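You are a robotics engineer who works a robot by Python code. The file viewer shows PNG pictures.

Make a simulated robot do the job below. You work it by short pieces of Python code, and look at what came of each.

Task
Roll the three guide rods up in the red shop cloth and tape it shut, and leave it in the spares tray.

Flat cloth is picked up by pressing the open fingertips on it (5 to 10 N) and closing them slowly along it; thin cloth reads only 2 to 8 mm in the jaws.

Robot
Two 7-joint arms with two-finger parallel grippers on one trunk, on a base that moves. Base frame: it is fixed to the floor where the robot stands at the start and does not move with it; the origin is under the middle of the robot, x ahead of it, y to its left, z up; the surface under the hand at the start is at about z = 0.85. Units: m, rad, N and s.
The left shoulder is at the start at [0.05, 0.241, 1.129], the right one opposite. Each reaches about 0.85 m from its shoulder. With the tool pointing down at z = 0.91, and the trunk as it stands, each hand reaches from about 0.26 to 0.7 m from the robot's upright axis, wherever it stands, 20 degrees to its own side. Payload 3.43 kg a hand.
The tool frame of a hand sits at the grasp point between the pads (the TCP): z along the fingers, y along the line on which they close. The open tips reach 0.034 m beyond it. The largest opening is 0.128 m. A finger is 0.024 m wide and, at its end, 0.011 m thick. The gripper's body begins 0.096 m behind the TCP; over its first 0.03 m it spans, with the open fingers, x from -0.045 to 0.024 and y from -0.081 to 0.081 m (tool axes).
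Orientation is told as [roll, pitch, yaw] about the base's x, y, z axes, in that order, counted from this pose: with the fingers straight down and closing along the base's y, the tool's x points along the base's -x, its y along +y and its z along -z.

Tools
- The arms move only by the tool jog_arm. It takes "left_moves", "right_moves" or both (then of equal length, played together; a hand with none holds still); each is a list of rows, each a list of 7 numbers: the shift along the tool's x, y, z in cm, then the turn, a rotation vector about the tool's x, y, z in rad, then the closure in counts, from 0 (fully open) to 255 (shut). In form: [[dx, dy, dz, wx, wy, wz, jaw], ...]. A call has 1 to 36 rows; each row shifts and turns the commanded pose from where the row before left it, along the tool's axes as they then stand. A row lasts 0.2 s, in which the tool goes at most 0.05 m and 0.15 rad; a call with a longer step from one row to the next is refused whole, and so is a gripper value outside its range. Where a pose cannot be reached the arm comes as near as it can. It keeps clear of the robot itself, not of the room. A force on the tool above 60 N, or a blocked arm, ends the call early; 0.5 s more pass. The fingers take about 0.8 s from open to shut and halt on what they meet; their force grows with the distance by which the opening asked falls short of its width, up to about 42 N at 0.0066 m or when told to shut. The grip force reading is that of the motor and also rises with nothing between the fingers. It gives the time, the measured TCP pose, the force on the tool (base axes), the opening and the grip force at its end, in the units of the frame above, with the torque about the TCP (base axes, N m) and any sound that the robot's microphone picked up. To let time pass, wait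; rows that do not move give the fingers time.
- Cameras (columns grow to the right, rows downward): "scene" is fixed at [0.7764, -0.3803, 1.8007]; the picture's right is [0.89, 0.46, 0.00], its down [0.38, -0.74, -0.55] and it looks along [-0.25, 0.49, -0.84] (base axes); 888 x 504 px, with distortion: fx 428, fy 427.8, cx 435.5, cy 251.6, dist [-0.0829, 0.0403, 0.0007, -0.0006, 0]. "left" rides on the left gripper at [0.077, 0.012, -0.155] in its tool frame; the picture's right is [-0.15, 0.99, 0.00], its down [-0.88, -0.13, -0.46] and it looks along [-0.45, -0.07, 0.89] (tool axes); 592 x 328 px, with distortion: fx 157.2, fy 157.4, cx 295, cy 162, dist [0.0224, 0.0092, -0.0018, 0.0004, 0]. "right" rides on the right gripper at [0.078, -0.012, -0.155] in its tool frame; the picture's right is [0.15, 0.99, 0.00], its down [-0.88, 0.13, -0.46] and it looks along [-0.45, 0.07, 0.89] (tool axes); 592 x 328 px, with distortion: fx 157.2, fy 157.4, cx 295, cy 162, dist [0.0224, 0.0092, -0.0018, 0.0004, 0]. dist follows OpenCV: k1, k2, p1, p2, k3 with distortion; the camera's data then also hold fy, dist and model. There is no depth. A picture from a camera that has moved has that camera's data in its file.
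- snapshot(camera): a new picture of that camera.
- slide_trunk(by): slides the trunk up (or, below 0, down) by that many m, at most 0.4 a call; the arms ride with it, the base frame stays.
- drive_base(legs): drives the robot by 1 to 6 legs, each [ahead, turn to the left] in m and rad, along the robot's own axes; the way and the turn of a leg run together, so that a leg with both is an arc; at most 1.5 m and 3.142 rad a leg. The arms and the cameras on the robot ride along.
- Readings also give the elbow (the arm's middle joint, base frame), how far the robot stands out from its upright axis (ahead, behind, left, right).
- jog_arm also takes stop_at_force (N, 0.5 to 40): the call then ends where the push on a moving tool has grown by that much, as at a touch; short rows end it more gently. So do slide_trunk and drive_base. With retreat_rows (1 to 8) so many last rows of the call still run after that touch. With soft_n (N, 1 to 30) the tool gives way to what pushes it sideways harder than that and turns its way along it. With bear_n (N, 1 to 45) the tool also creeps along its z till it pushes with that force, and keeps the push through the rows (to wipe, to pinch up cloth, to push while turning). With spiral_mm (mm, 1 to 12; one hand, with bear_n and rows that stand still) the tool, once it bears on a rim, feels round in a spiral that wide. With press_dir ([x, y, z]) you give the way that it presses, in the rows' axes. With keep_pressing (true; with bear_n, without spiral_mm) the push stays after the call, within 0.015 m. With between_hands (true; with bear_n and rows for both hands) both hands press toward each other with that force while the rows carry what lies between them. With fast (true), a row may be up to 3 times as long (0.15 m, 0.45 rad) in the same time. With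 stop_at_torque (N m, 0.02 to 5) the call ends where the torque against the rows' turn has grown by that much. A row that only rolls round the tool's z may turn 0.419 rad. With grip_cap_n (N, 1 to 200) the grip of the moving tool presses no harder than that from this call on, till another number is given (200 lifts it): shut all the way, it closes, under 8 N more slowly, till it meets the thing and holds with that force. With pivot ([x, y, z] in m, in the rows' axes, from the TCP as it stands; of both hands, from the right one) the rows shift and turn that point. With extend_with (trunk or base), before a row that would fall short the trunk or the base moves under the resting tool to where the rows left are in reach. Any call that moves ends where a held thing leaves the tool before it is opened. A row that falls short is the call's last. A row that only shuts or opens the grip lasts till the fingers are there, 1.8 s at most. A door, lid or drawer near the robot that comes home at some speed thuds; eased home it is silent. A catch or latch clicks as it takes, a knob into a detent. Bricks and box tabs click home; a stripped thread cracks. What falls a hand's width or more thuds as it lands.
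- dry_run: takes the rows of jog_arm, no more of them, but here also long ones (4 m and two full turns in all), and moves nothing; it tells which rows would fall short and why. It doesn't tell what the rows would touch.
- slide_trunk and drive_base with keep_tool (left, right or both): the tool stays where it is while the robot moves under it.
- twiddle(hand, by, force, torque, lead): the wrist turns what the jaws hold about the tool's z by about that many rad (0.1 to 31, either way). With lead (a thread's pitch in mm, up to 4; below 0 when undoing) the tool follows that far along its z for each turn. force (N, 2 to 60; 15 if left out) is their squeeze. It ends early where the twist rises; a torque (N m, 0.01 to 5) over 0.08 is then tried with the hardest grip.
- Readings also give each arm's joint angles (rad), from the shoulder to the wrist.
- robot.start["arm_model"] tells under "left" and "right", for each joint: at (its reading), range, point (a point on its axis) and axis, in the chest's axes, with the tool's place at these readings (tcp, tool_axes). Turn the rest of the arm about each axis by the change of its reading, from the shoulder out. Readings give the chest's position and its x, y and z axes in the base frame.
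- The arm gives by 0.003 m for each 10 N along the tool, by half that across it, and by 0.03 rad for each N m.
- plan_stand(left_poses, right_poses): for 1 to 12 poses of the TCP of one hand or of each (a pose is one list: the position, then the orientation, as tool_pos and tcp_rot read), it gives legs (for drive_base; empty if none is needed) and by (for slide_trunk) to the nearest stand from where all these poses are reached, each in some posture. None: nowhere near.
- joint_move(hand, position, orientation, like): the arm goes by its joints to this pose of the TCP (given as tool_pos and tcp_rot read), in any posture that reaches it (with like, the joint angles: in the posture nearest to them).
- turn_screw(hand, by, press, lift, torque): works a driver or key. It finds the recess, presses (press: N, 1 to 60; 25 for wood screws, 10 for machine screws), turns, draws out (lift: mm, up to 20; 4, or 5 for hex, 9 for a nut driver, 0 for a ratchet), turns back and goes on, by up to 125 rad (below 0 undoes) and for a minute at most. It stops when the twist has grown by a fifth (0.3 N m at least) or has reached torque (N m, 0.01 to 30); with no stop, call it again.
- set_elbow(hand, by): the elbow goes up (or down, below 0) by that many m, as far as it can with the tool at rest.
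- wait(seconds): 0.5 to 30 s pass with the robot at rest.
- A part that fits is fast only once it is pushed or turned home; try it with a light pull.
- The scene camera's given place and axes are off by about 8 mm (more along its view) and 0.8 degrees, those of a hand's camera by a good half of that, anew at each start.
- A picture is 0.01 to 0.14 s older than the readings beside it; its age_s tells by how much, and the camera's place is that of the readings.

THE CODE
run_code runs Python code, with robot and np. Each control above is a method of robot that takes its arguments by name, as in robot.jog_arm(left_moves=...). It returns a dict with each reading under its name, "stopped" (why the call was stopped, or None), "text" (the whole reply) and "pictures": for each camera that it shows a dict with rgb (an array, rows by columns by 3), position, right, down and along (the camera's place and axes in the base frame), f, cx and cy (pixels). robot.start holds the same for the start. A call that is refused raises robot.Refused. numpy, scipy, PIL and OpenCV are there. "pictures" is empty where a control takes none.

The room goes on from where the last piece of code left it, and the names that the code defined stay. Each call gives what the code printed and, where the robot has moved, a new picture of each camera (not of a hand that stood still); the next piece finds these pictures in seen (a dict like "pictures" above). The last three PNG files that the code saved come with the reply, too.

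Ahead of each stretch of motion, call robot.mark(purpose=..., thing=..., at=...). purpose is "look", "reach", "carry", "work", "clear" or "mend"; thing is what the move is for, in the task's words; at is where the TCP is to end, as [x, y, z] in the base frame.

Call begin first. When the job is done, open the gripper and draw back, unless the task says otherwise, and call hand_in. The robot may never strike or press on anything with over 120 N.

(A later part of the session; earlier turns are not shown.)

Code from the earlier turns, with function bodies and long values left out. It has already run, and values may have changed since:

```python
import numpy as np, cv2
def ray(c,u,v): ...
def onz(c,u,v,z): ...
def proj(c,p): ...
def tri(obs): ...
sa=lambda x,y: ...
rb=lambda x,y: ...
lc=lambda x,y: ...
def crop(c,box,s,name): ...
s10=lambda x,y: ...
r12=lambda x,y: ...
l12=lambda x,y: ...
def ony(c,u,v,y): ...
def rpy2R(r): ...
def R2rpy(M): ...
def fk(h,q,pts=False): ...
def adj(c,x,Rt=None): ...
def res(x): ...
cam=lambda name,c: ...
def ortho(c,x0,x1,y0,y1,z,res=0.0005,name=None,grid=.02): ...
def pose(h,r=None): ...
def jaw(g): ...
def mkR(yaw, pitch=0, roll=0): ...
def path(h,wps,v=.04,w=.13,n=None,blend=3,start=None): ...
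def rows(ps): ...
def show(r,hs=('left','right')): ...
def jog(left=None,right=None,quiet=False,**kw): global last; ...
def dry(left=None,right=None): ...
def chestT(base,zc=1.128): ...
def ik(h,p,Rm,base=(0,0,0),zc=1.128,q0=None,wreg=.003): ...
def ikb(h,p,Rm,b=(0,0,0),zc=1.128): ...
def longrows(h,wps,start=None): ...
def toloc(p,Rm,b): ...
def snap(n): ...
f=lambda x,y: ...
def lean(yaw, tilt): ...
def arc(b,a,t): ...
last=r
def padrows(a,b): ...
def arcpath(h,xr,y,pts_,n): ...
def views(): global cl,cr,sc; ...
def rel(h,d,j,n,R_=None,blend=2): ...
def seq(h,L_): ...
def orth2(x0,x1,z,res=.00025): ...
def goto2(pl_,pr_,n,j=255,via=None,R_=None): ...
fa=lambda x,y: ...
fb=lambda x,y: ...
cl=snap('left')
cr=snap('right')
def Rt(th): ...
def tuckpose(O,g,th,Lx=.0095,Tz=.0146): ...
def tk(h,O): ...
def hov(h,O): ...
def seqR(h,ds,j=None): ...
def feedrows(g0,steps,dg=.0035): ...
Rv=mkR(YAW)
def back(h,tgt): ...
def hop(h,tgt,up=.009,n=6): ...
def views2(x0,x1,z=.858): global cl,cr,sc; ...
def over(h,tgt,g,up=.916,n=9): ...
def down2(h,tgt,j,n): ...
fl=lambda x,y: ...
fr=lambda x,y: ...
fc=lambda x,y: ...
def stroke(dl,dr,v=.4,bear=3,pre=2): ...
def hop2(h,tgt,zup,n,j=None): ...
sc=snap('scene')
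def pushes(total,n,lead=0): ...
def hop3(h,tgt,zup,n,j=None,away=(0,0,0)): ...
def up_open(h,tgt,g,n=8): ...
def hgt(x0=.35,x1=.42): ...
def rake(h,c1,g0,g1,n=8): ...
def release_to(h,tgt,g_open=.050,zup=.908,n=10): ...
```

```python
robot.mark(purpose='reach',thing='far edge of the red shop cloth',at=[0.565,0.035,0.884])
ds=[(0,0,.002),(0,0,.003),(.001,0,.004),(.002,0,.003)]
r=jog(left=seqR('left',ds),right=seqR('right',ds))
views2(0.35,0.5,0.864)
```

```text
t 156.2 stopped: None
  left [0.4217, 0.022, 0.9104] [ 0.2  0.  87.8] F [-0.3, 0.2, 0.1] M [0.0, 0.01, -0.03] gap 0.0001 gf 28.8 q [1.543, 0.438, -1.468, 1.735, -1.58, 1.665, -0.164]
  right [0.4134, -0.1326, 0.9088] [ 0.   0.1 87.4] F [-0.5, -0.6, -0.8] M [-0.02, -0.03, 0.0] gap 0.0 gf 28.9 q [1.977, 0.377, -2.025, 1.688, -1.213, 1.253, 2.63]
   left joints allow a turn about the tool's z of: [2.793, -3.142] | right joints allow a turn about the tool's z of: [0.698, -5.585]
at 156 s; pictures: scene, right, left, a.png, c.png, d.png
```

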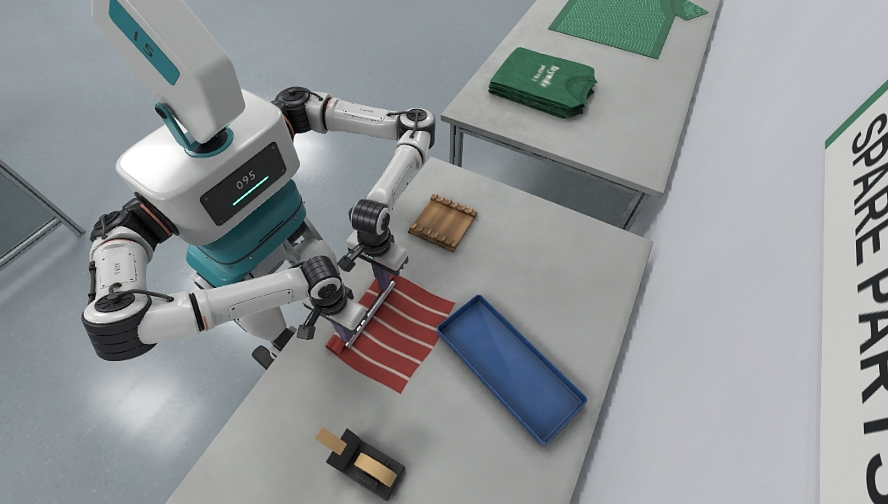

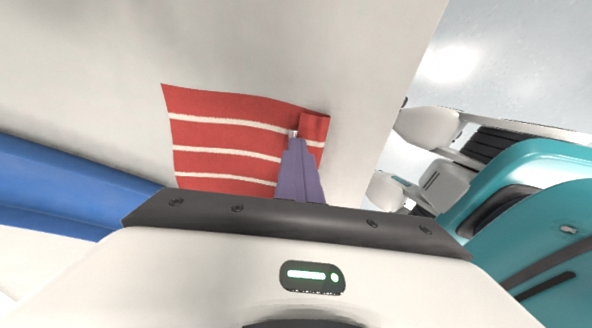

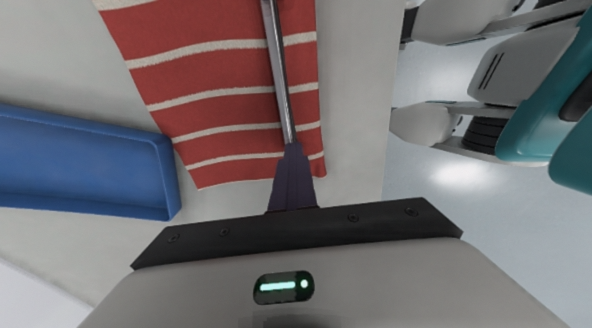

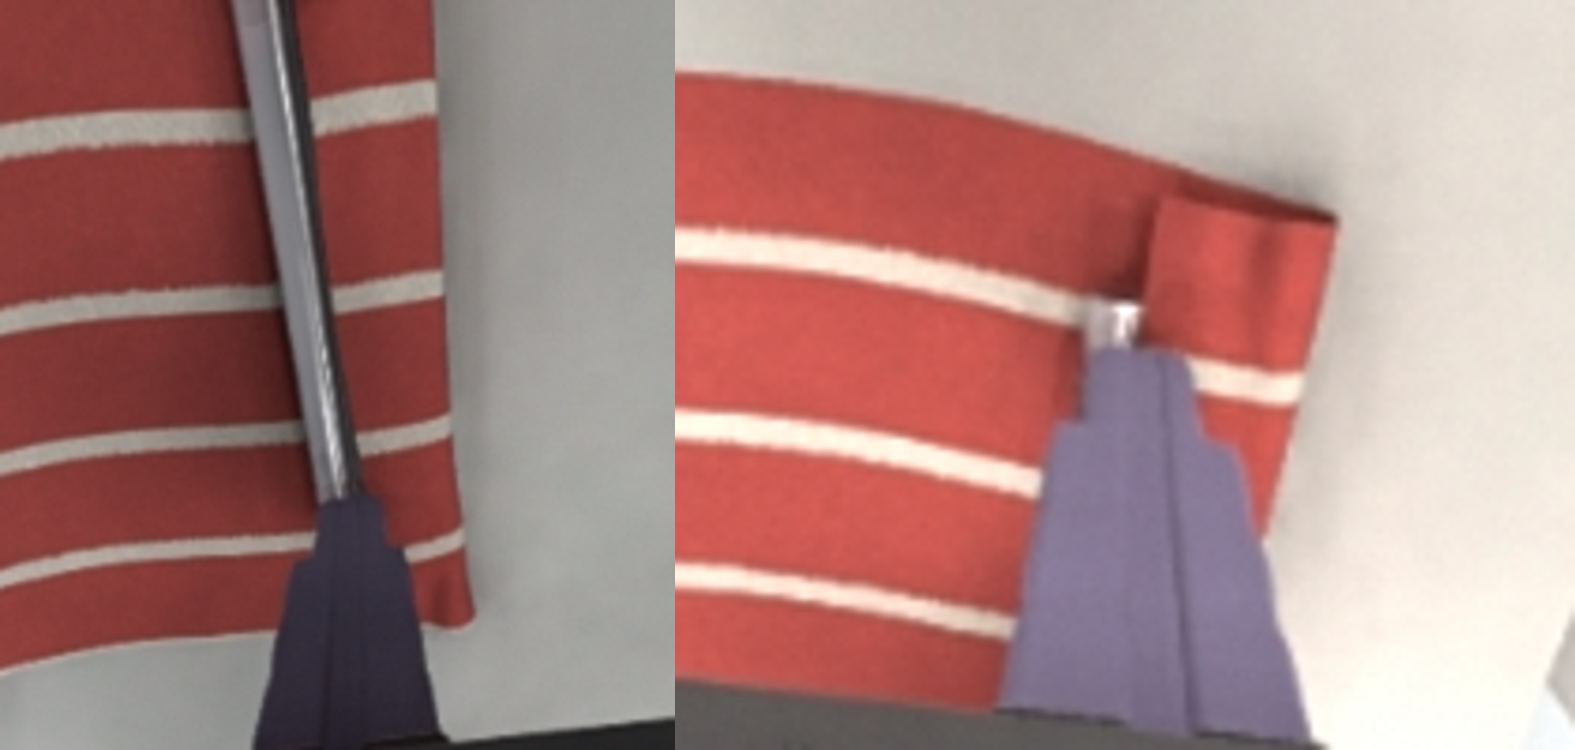

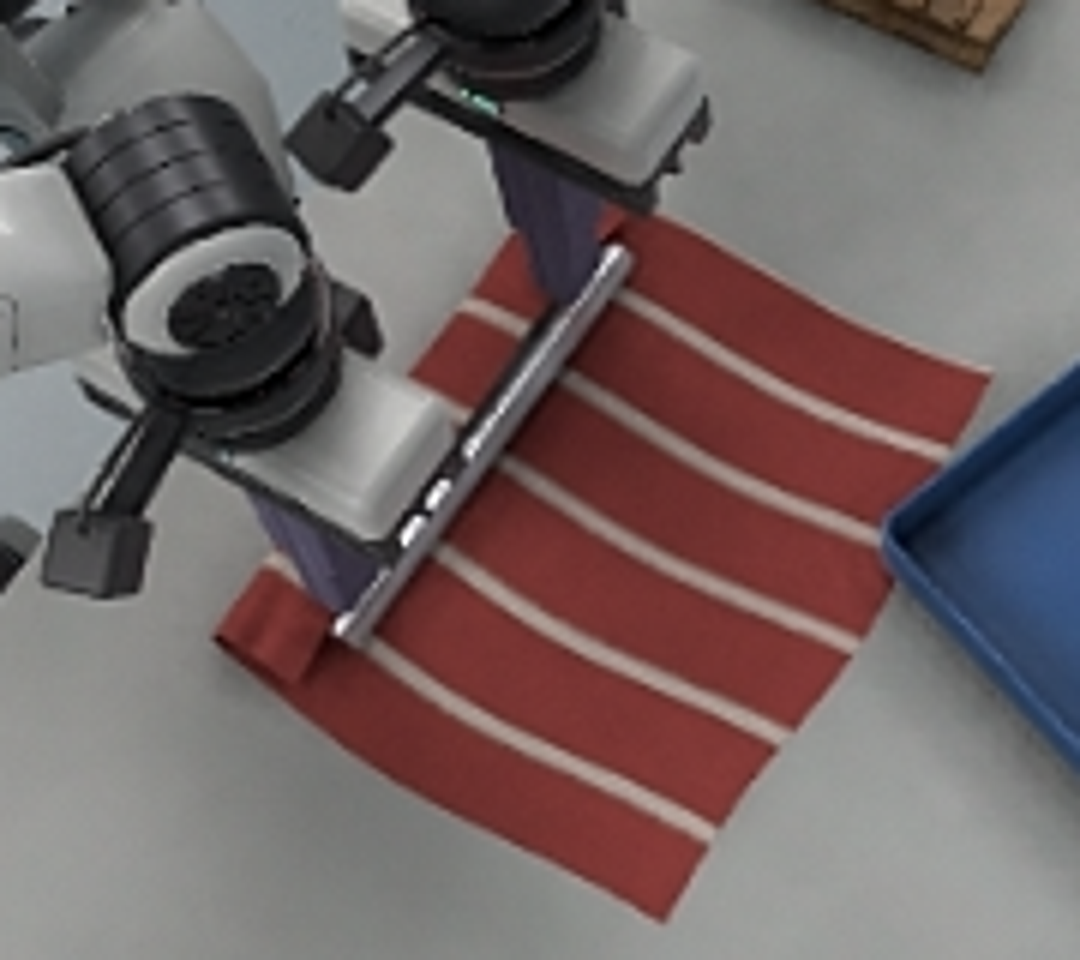

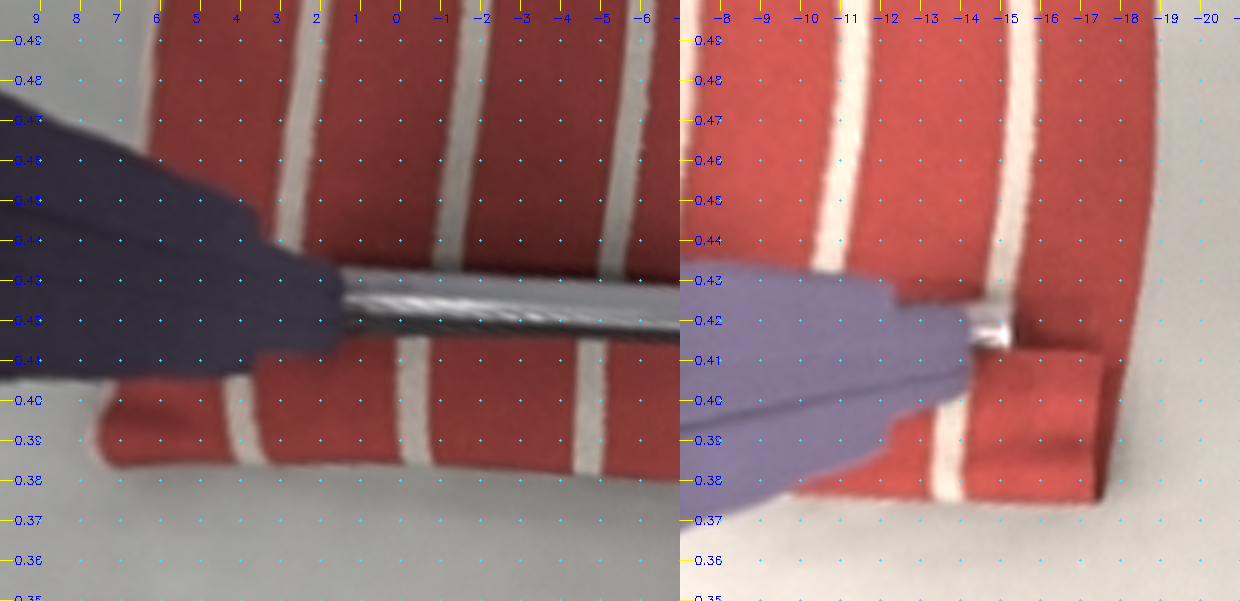

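```python
print(tri([(cr,300.8-.5,113-.5),(sc,340.5-.5,353.3-.5)]))
print(tri([(cr,220+(1337-675)/6-.5,80+218/6-.5),(sc,290+215/6-.5,240+637/6-.5)]))
print(tri([(cr,161,83.5),(sc,290+667/6-.5,240+922/6-.5)]))
crop(sc,(315,315,385,370),18,'a.png');crop(cr,(280,95,345,150),18,'b.png');crop(cl,(255,0,335,70),14,'c.png')
```

```text
(array([ 0.4122, -0.1724,  0.8627]), [0.0025, 0.0025])
(array([ 0.3781, -0.1758,  0.8771]), [0.0014, 0.0014])
(array([ 0.5799, -0.1858,  0.8527]), [0.0014, 0.0014])
at 156 s; pictures: a.png, b.png, c.png
```

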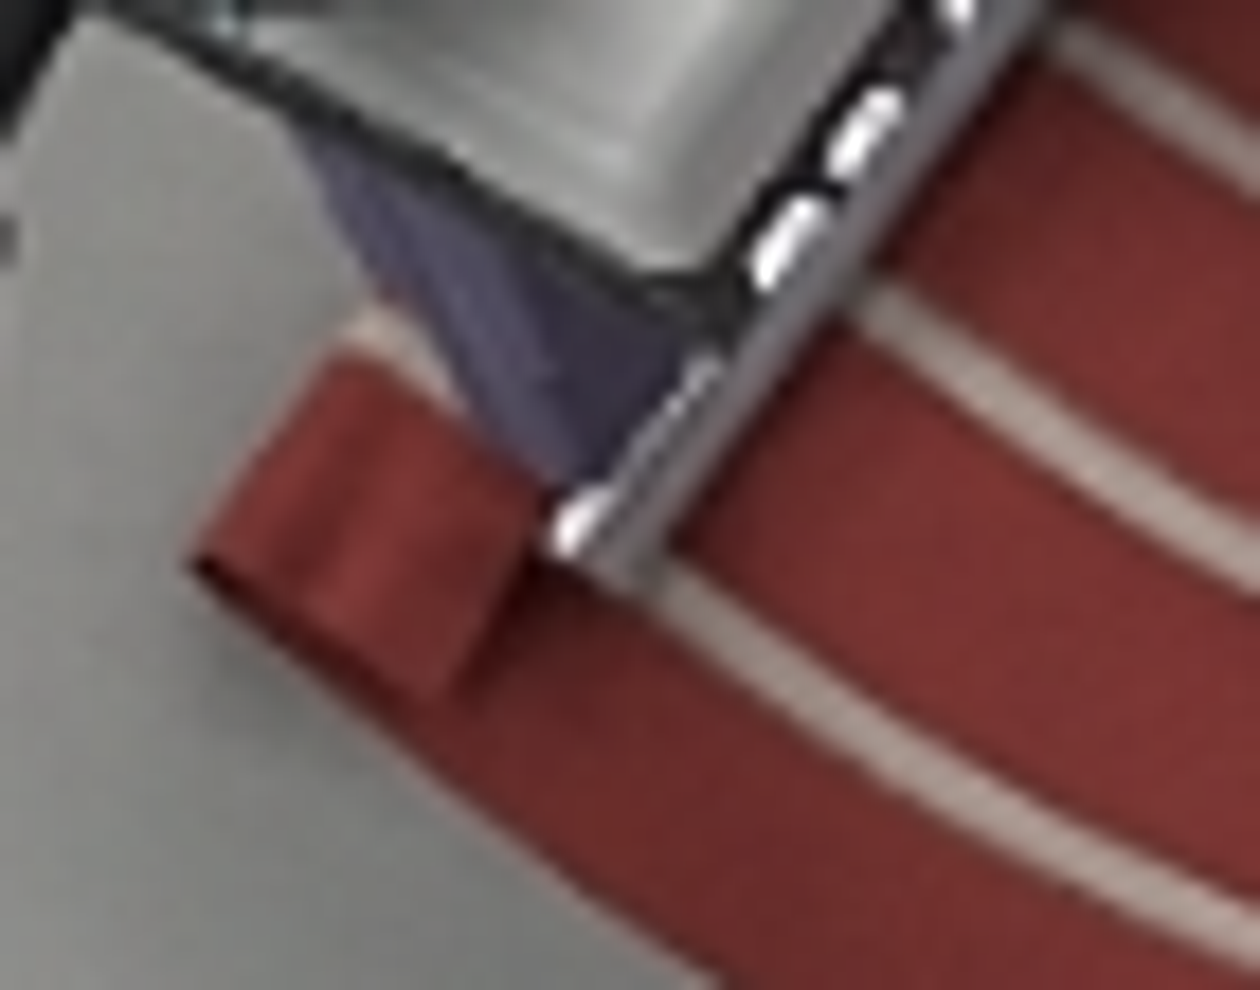

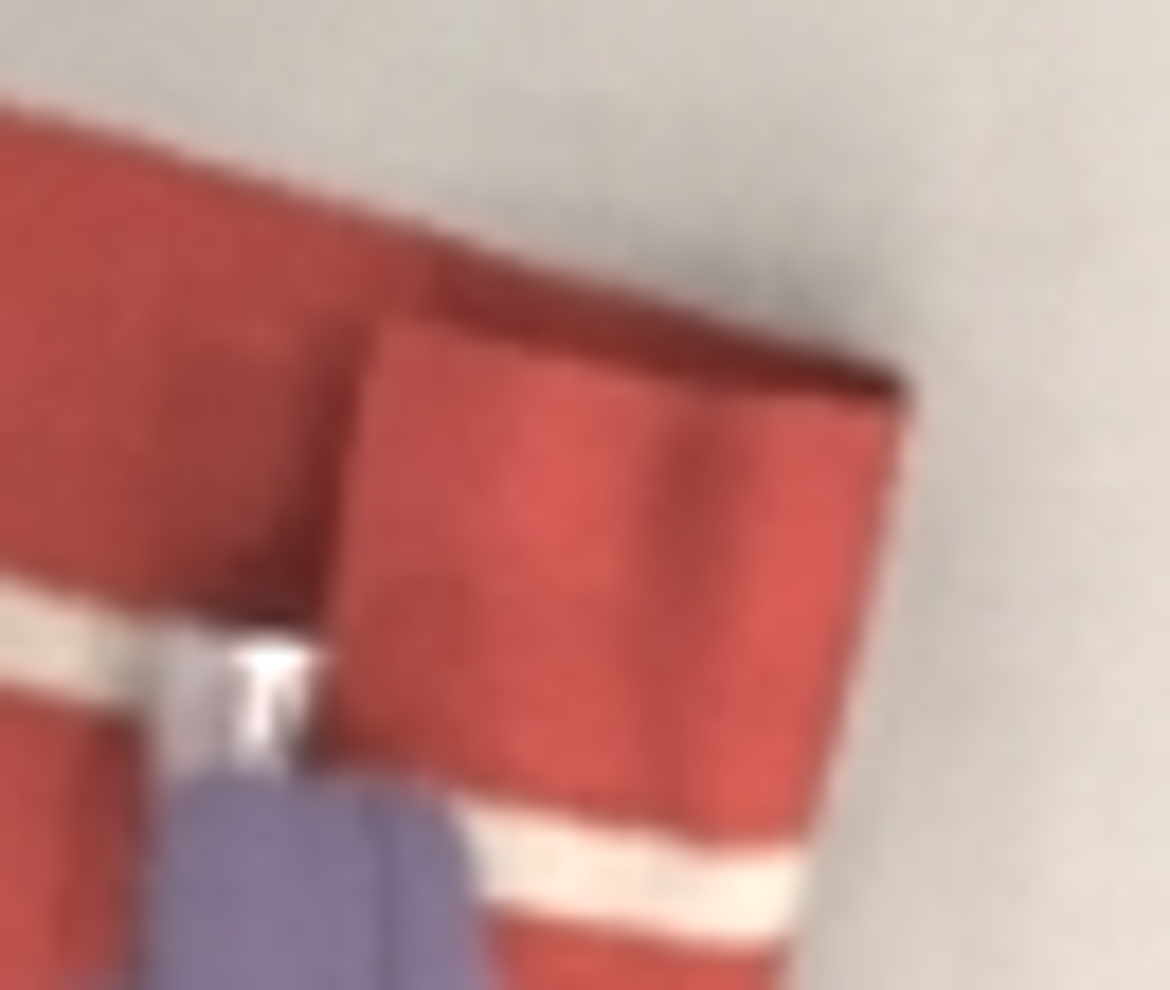

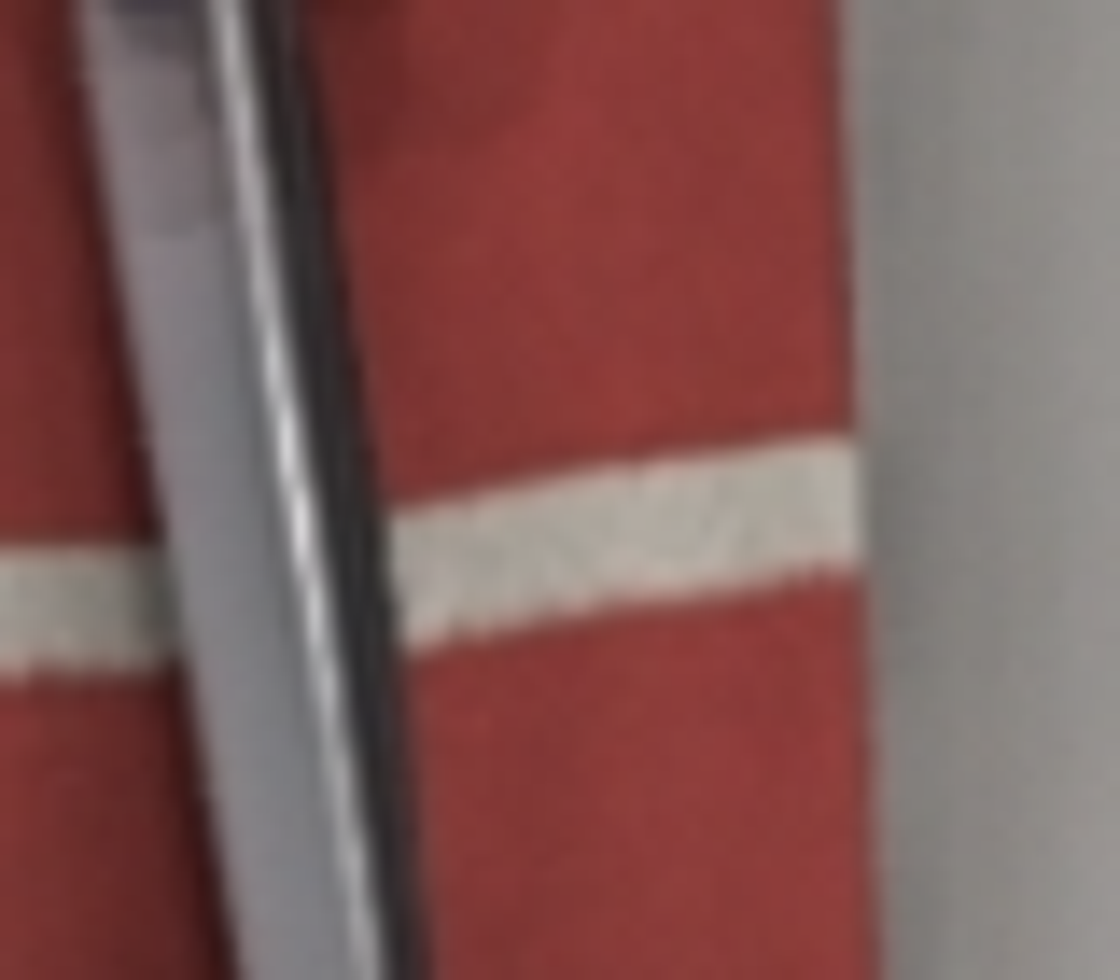

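```python
robot.mark(purpose='reach',thing='far edge of the red shop cloth',at=[0.569,0.037,0.884])
j0=jaw(.028)
def toedge(h,tgt):
    p0=pose(h)[0];tgt=np.array(tgt)
    return rows(path(h,[(p0+[.012,0,.006],Rv,None,.012),(tgt+[-.015,0,.018],Rv,j0,.03),(tgt,Rv,j0,.01)],n=11,blend=3))
r=jog(left=toedge('left',(.568,.037,.894)),right=toedge('right',(.560,-.143,.894)))
cl=snap('left');cr=snap('right');sc=snap('scene')
orth2(.52,.63,.8505);crop(sc,(290,240,470,400),6,'c.png')
ortho(cl,.36,.46,-.2,.1,.864,.00025,'a.png',.01)
```

```text
t 159.0 stopped: None
  left [0.5669, 0.0362, 0.8941] [ 0.   0.2 87.3] F [-0.5, 0.8, 0.3] M [0.0, -0.02, 0.01] gap 0.028 gf 0.1 q [1.538, 0.274, -1.487, 1.054, -1.632, 1.616, -0.691]
  right [0.56, -0.1432, 0.8949] [ 0.  -0.2 87.6] F [-0.5, 0.6, 0.7] M [0.01, -0.01, 0.0] gap 0.0278 gf 0.1 q [1.747, 0.063, -1.981, 0.805, -1.161, 1.414, 2.136]
   left joints allow a turn about the tool's z of: [2.269, -3.665] | right joints allow a turn about the tool's z of: [0.873, -5.061]
at 159 s; pictures: scene, right, left, d.png, c.png, a.png
```

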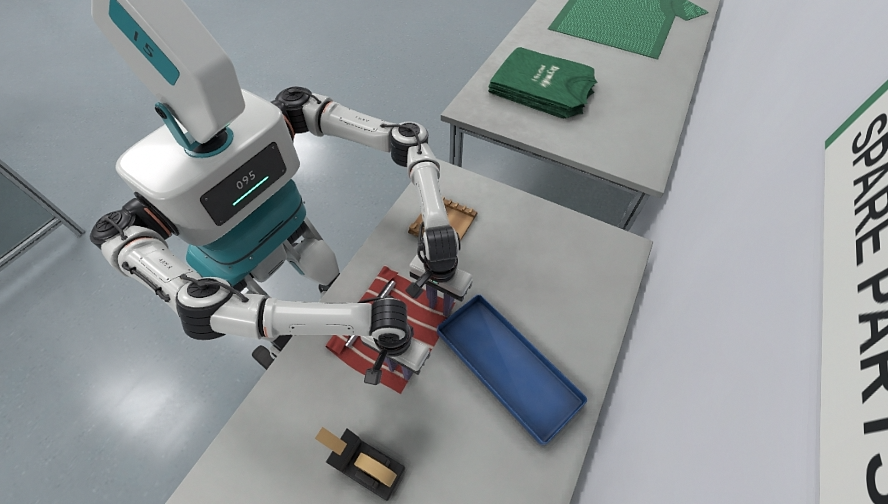

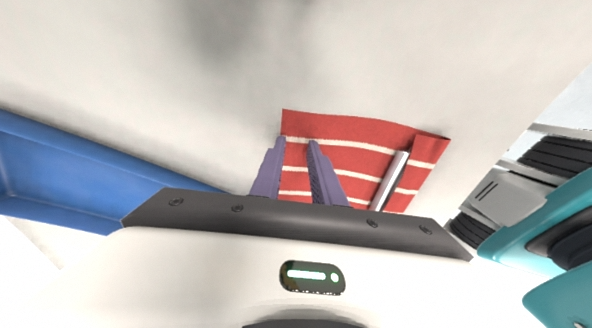

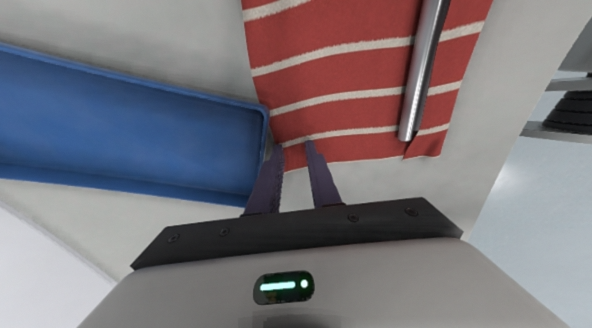

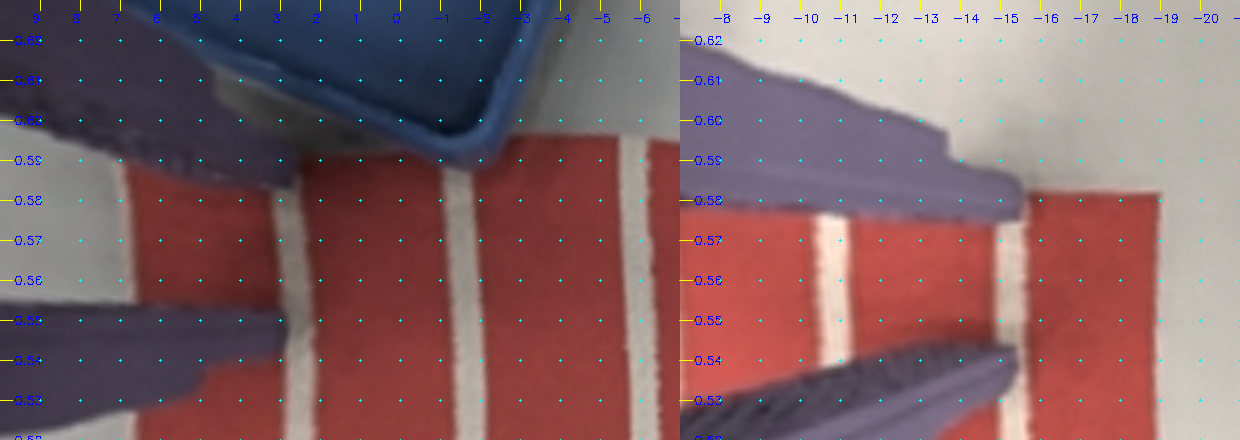

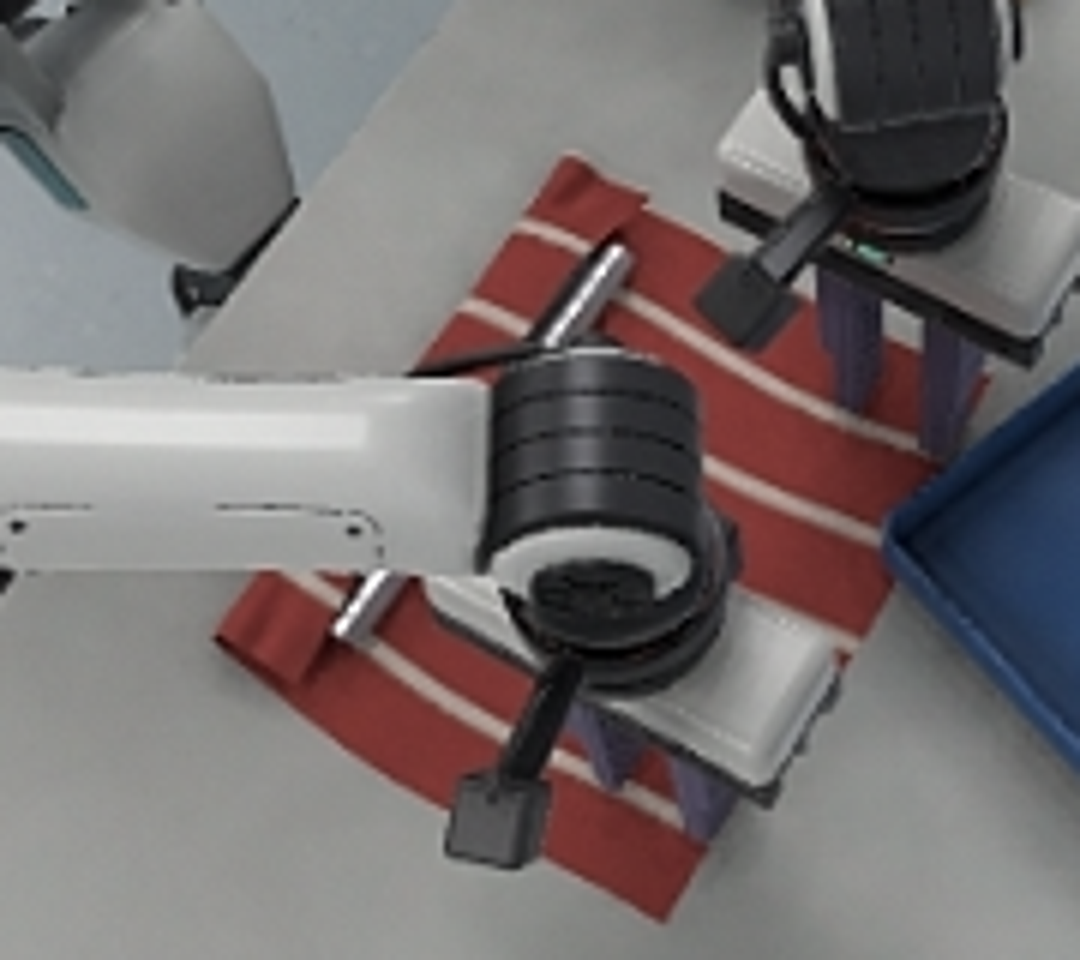

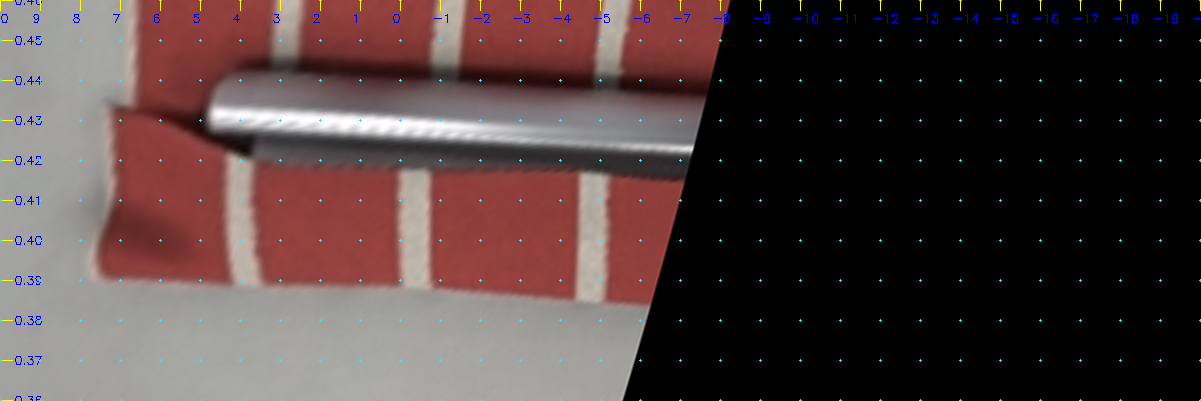

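```python
r=jog(left=seqR('left',[(.001,0,-.004),(.001,0,-.0035)]),right=seqR('right',[(0,0,-.0045),(0,0,-.004)]),quiet=True)
robot.mark(purpose='work',thing='pinch up the far edge of the red shop cloth',at=[0.556,0.037,0.884])
J=int(round(j0))
js=[J]*3+[int(round(jaw(g))) for g in (.024,.020,.016,.012,.008,.004,0)]+[255,255,255]
dy=[0]*3+[0]+[.19]*7+[0,0]
rw=[[0,float(d),0,0,0,0,j] for d,j in zip(dy,js)]
r=jog(left=rw,right=rw,bear_n=7)
cl=snap('left');cr=snap('right');sc=snap('scene')
crop(sc,(290,240,470,400),6,'c.png');crop(cl,(230,30,460,200),6,'a.png');crop(cr,(250,90,470,205),6,'b.png')
```

```text
t 162.9 stopped: None
  left [0.5578, 0.037, 0.8863] [-0.6  0.4 87.3] F [2.0, -1.2, 8.0] M [0.02, -0.07, -0.05] gap 0.0019 gf 11.7 q [1.522, 0.304, -1.492, 1.131, -1.642, 1.599, -0.644]
  right [0.5486, -0.1421, 0.885] [-0.3  0.  87.4] F [1.6, 1.2, 6.5] M [0.01, -0.04, 0.04] gap 0.0017 gf 29.8 q [1.752, 0.103, -1.991, 0.915, -1.178, 1.37, 2.201]
   left_mean force: [1.99, -0.69, 7.19] | right_mean force: [1.27, 0.59, 6.51] | left joints allow a turn about the tool's z of: [2.269, -3.665] | right joints allow a turn about the tool's z of: [0.873, -5.236]
at 163 s; pictures: scene, right, left, c.png, a.png, b.png
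```

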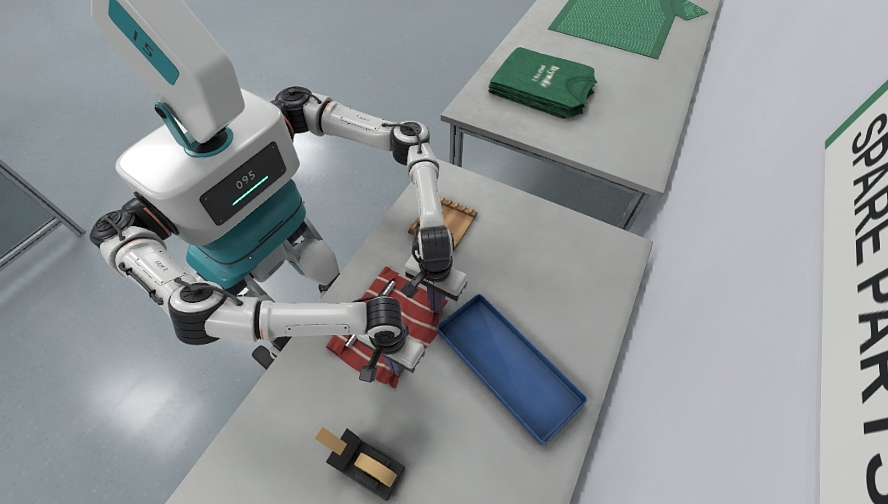

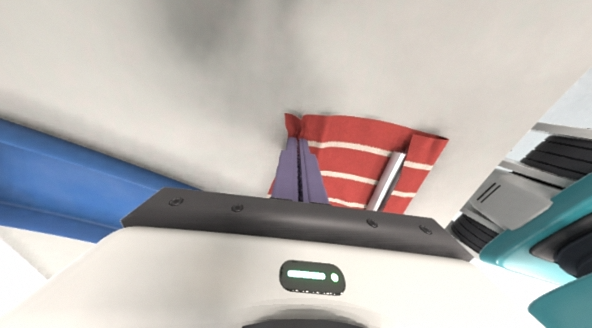

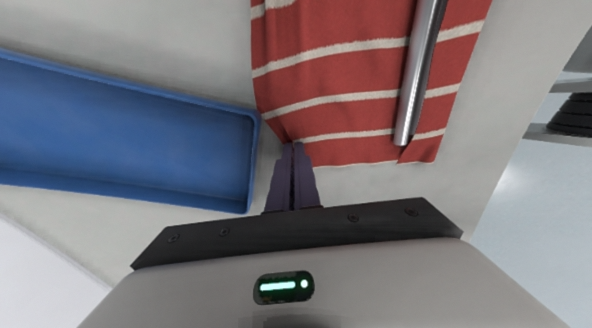

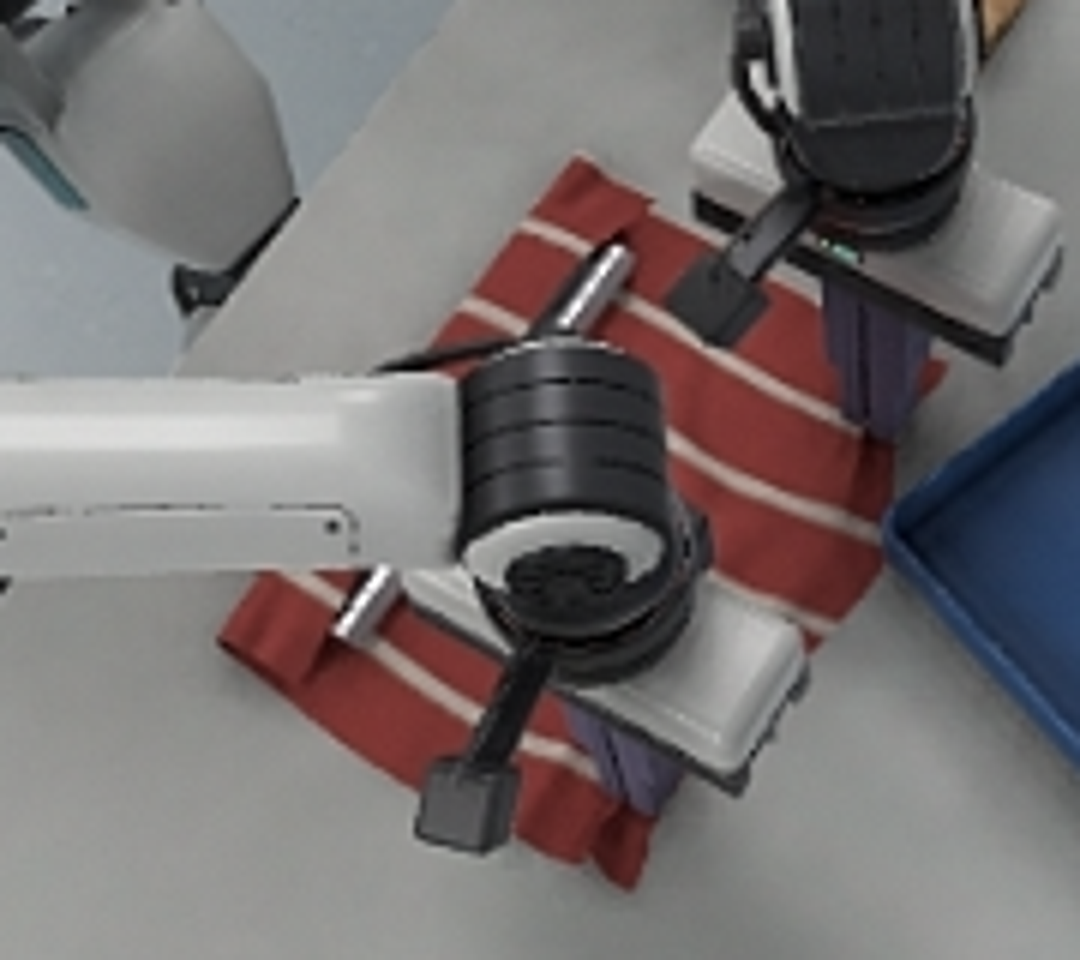

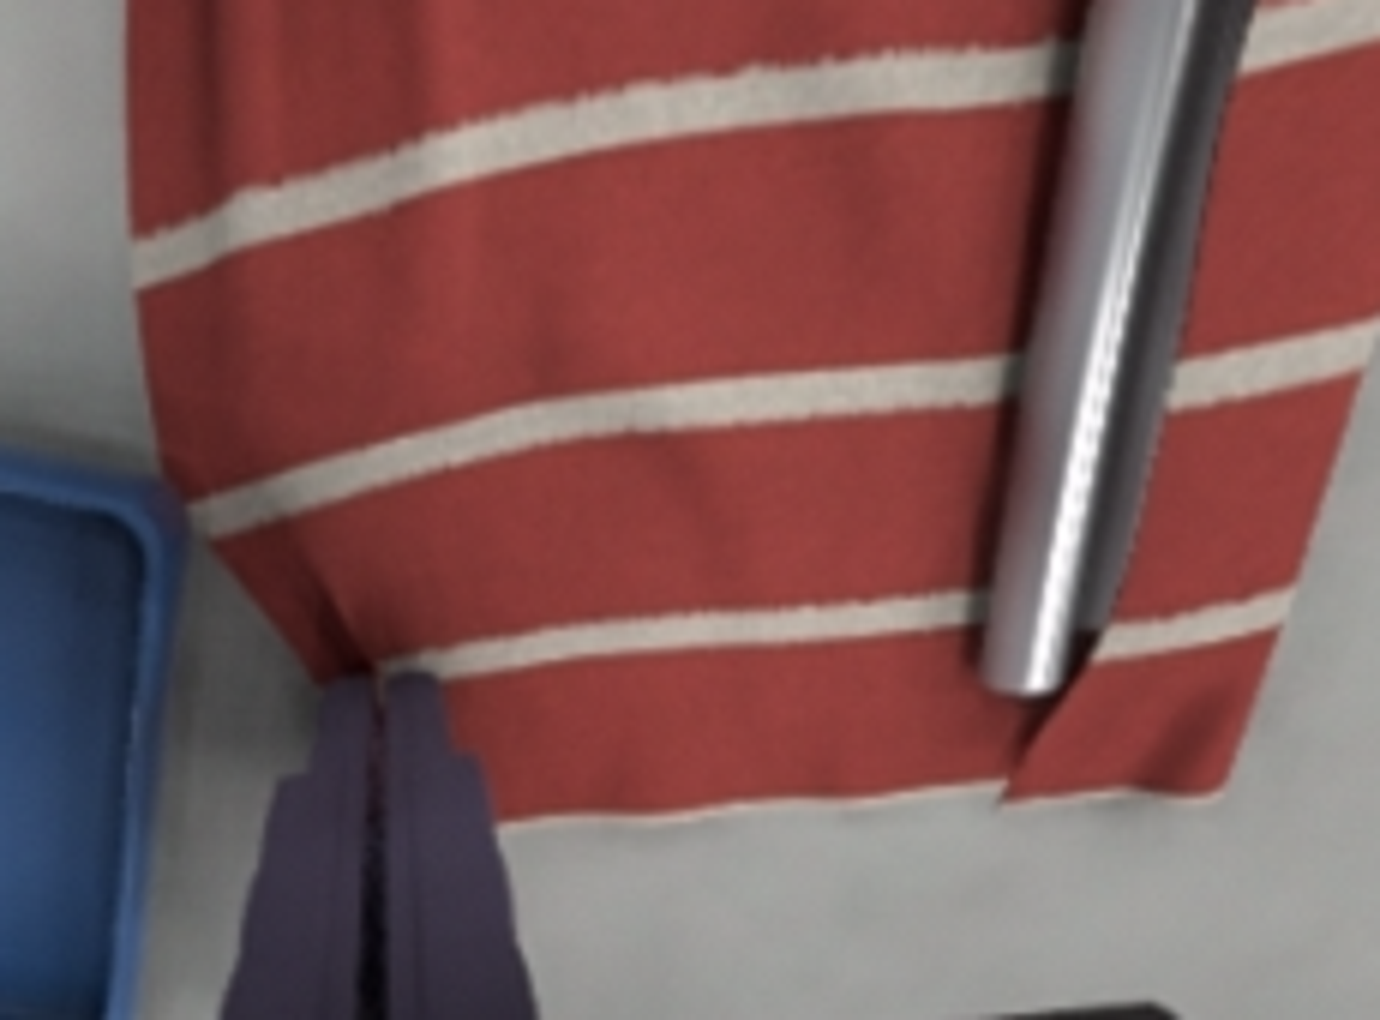

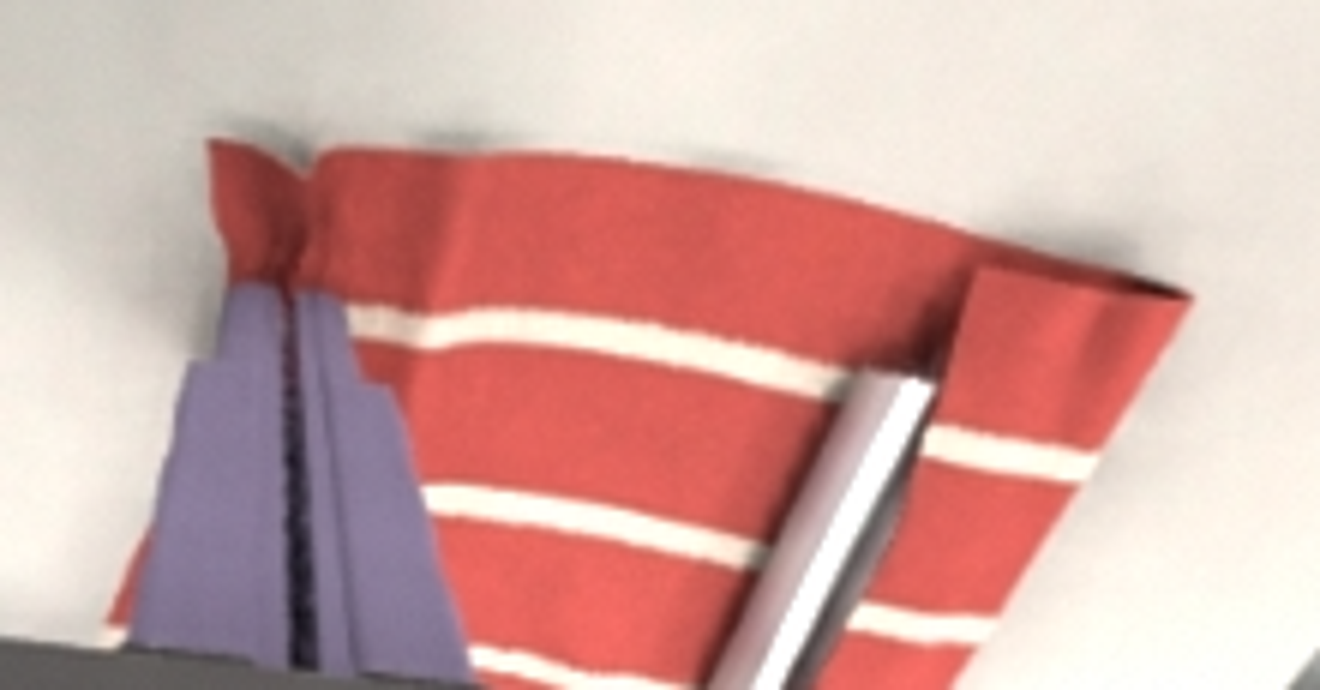

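```python
robot.mark(purpose='work',thing='fold the far half of the red shop cloth over the guide rods',at=[0.322,0.044,0.888])
tray0=sc
ds=[(0,0,.003),(-.004,0,.002),(-.007,0,.002),(-.008,0,.003),(-.008,0,.004),(-.005,0,.004)]
r=jog(left=seqR('left',ds),right=seqR('right',ds),stop_at_force=12)
cl=snap('left');cr=snap('right');sc=snap('scene')
crop(sc,(290,240,470,400),6,'c.png');crop(cl,(200,0,460,200),5,'a.png');crop(cr,(250,90,470,205),6,'b.png')
```

```text
t 165.1 stopped: None
  left [0.5234, 0.0372, 0.8998] [-0.2  0.3 87.3] F [-0.7, -0.2, -0.1] M [-0.01, 0.01, -0.02] gap 0.0019 gf 11.7 q [1.538, 0.37, -1.48, 1.318, -1.621, 1.634, -0.524]
  right [0.5162, -0.1421, 0.8991] [ 0.1  0.1 87.4] F [0.3, -0.3, -0.5] M [0.02, -0.05, -0.01] gap 0.0017 gf 29.7 q [1.826, 0.202, -1.991, 1.154, -1.183, 1.353, 2.32]
   left joints allow a turn about the tool's z of: [2.443, -3.491] | right joints allow a turn about the tool's z of: [0.698, -5.236]
at 165 s; pictures: scene, right, left, c.png, a.png, b.png
```

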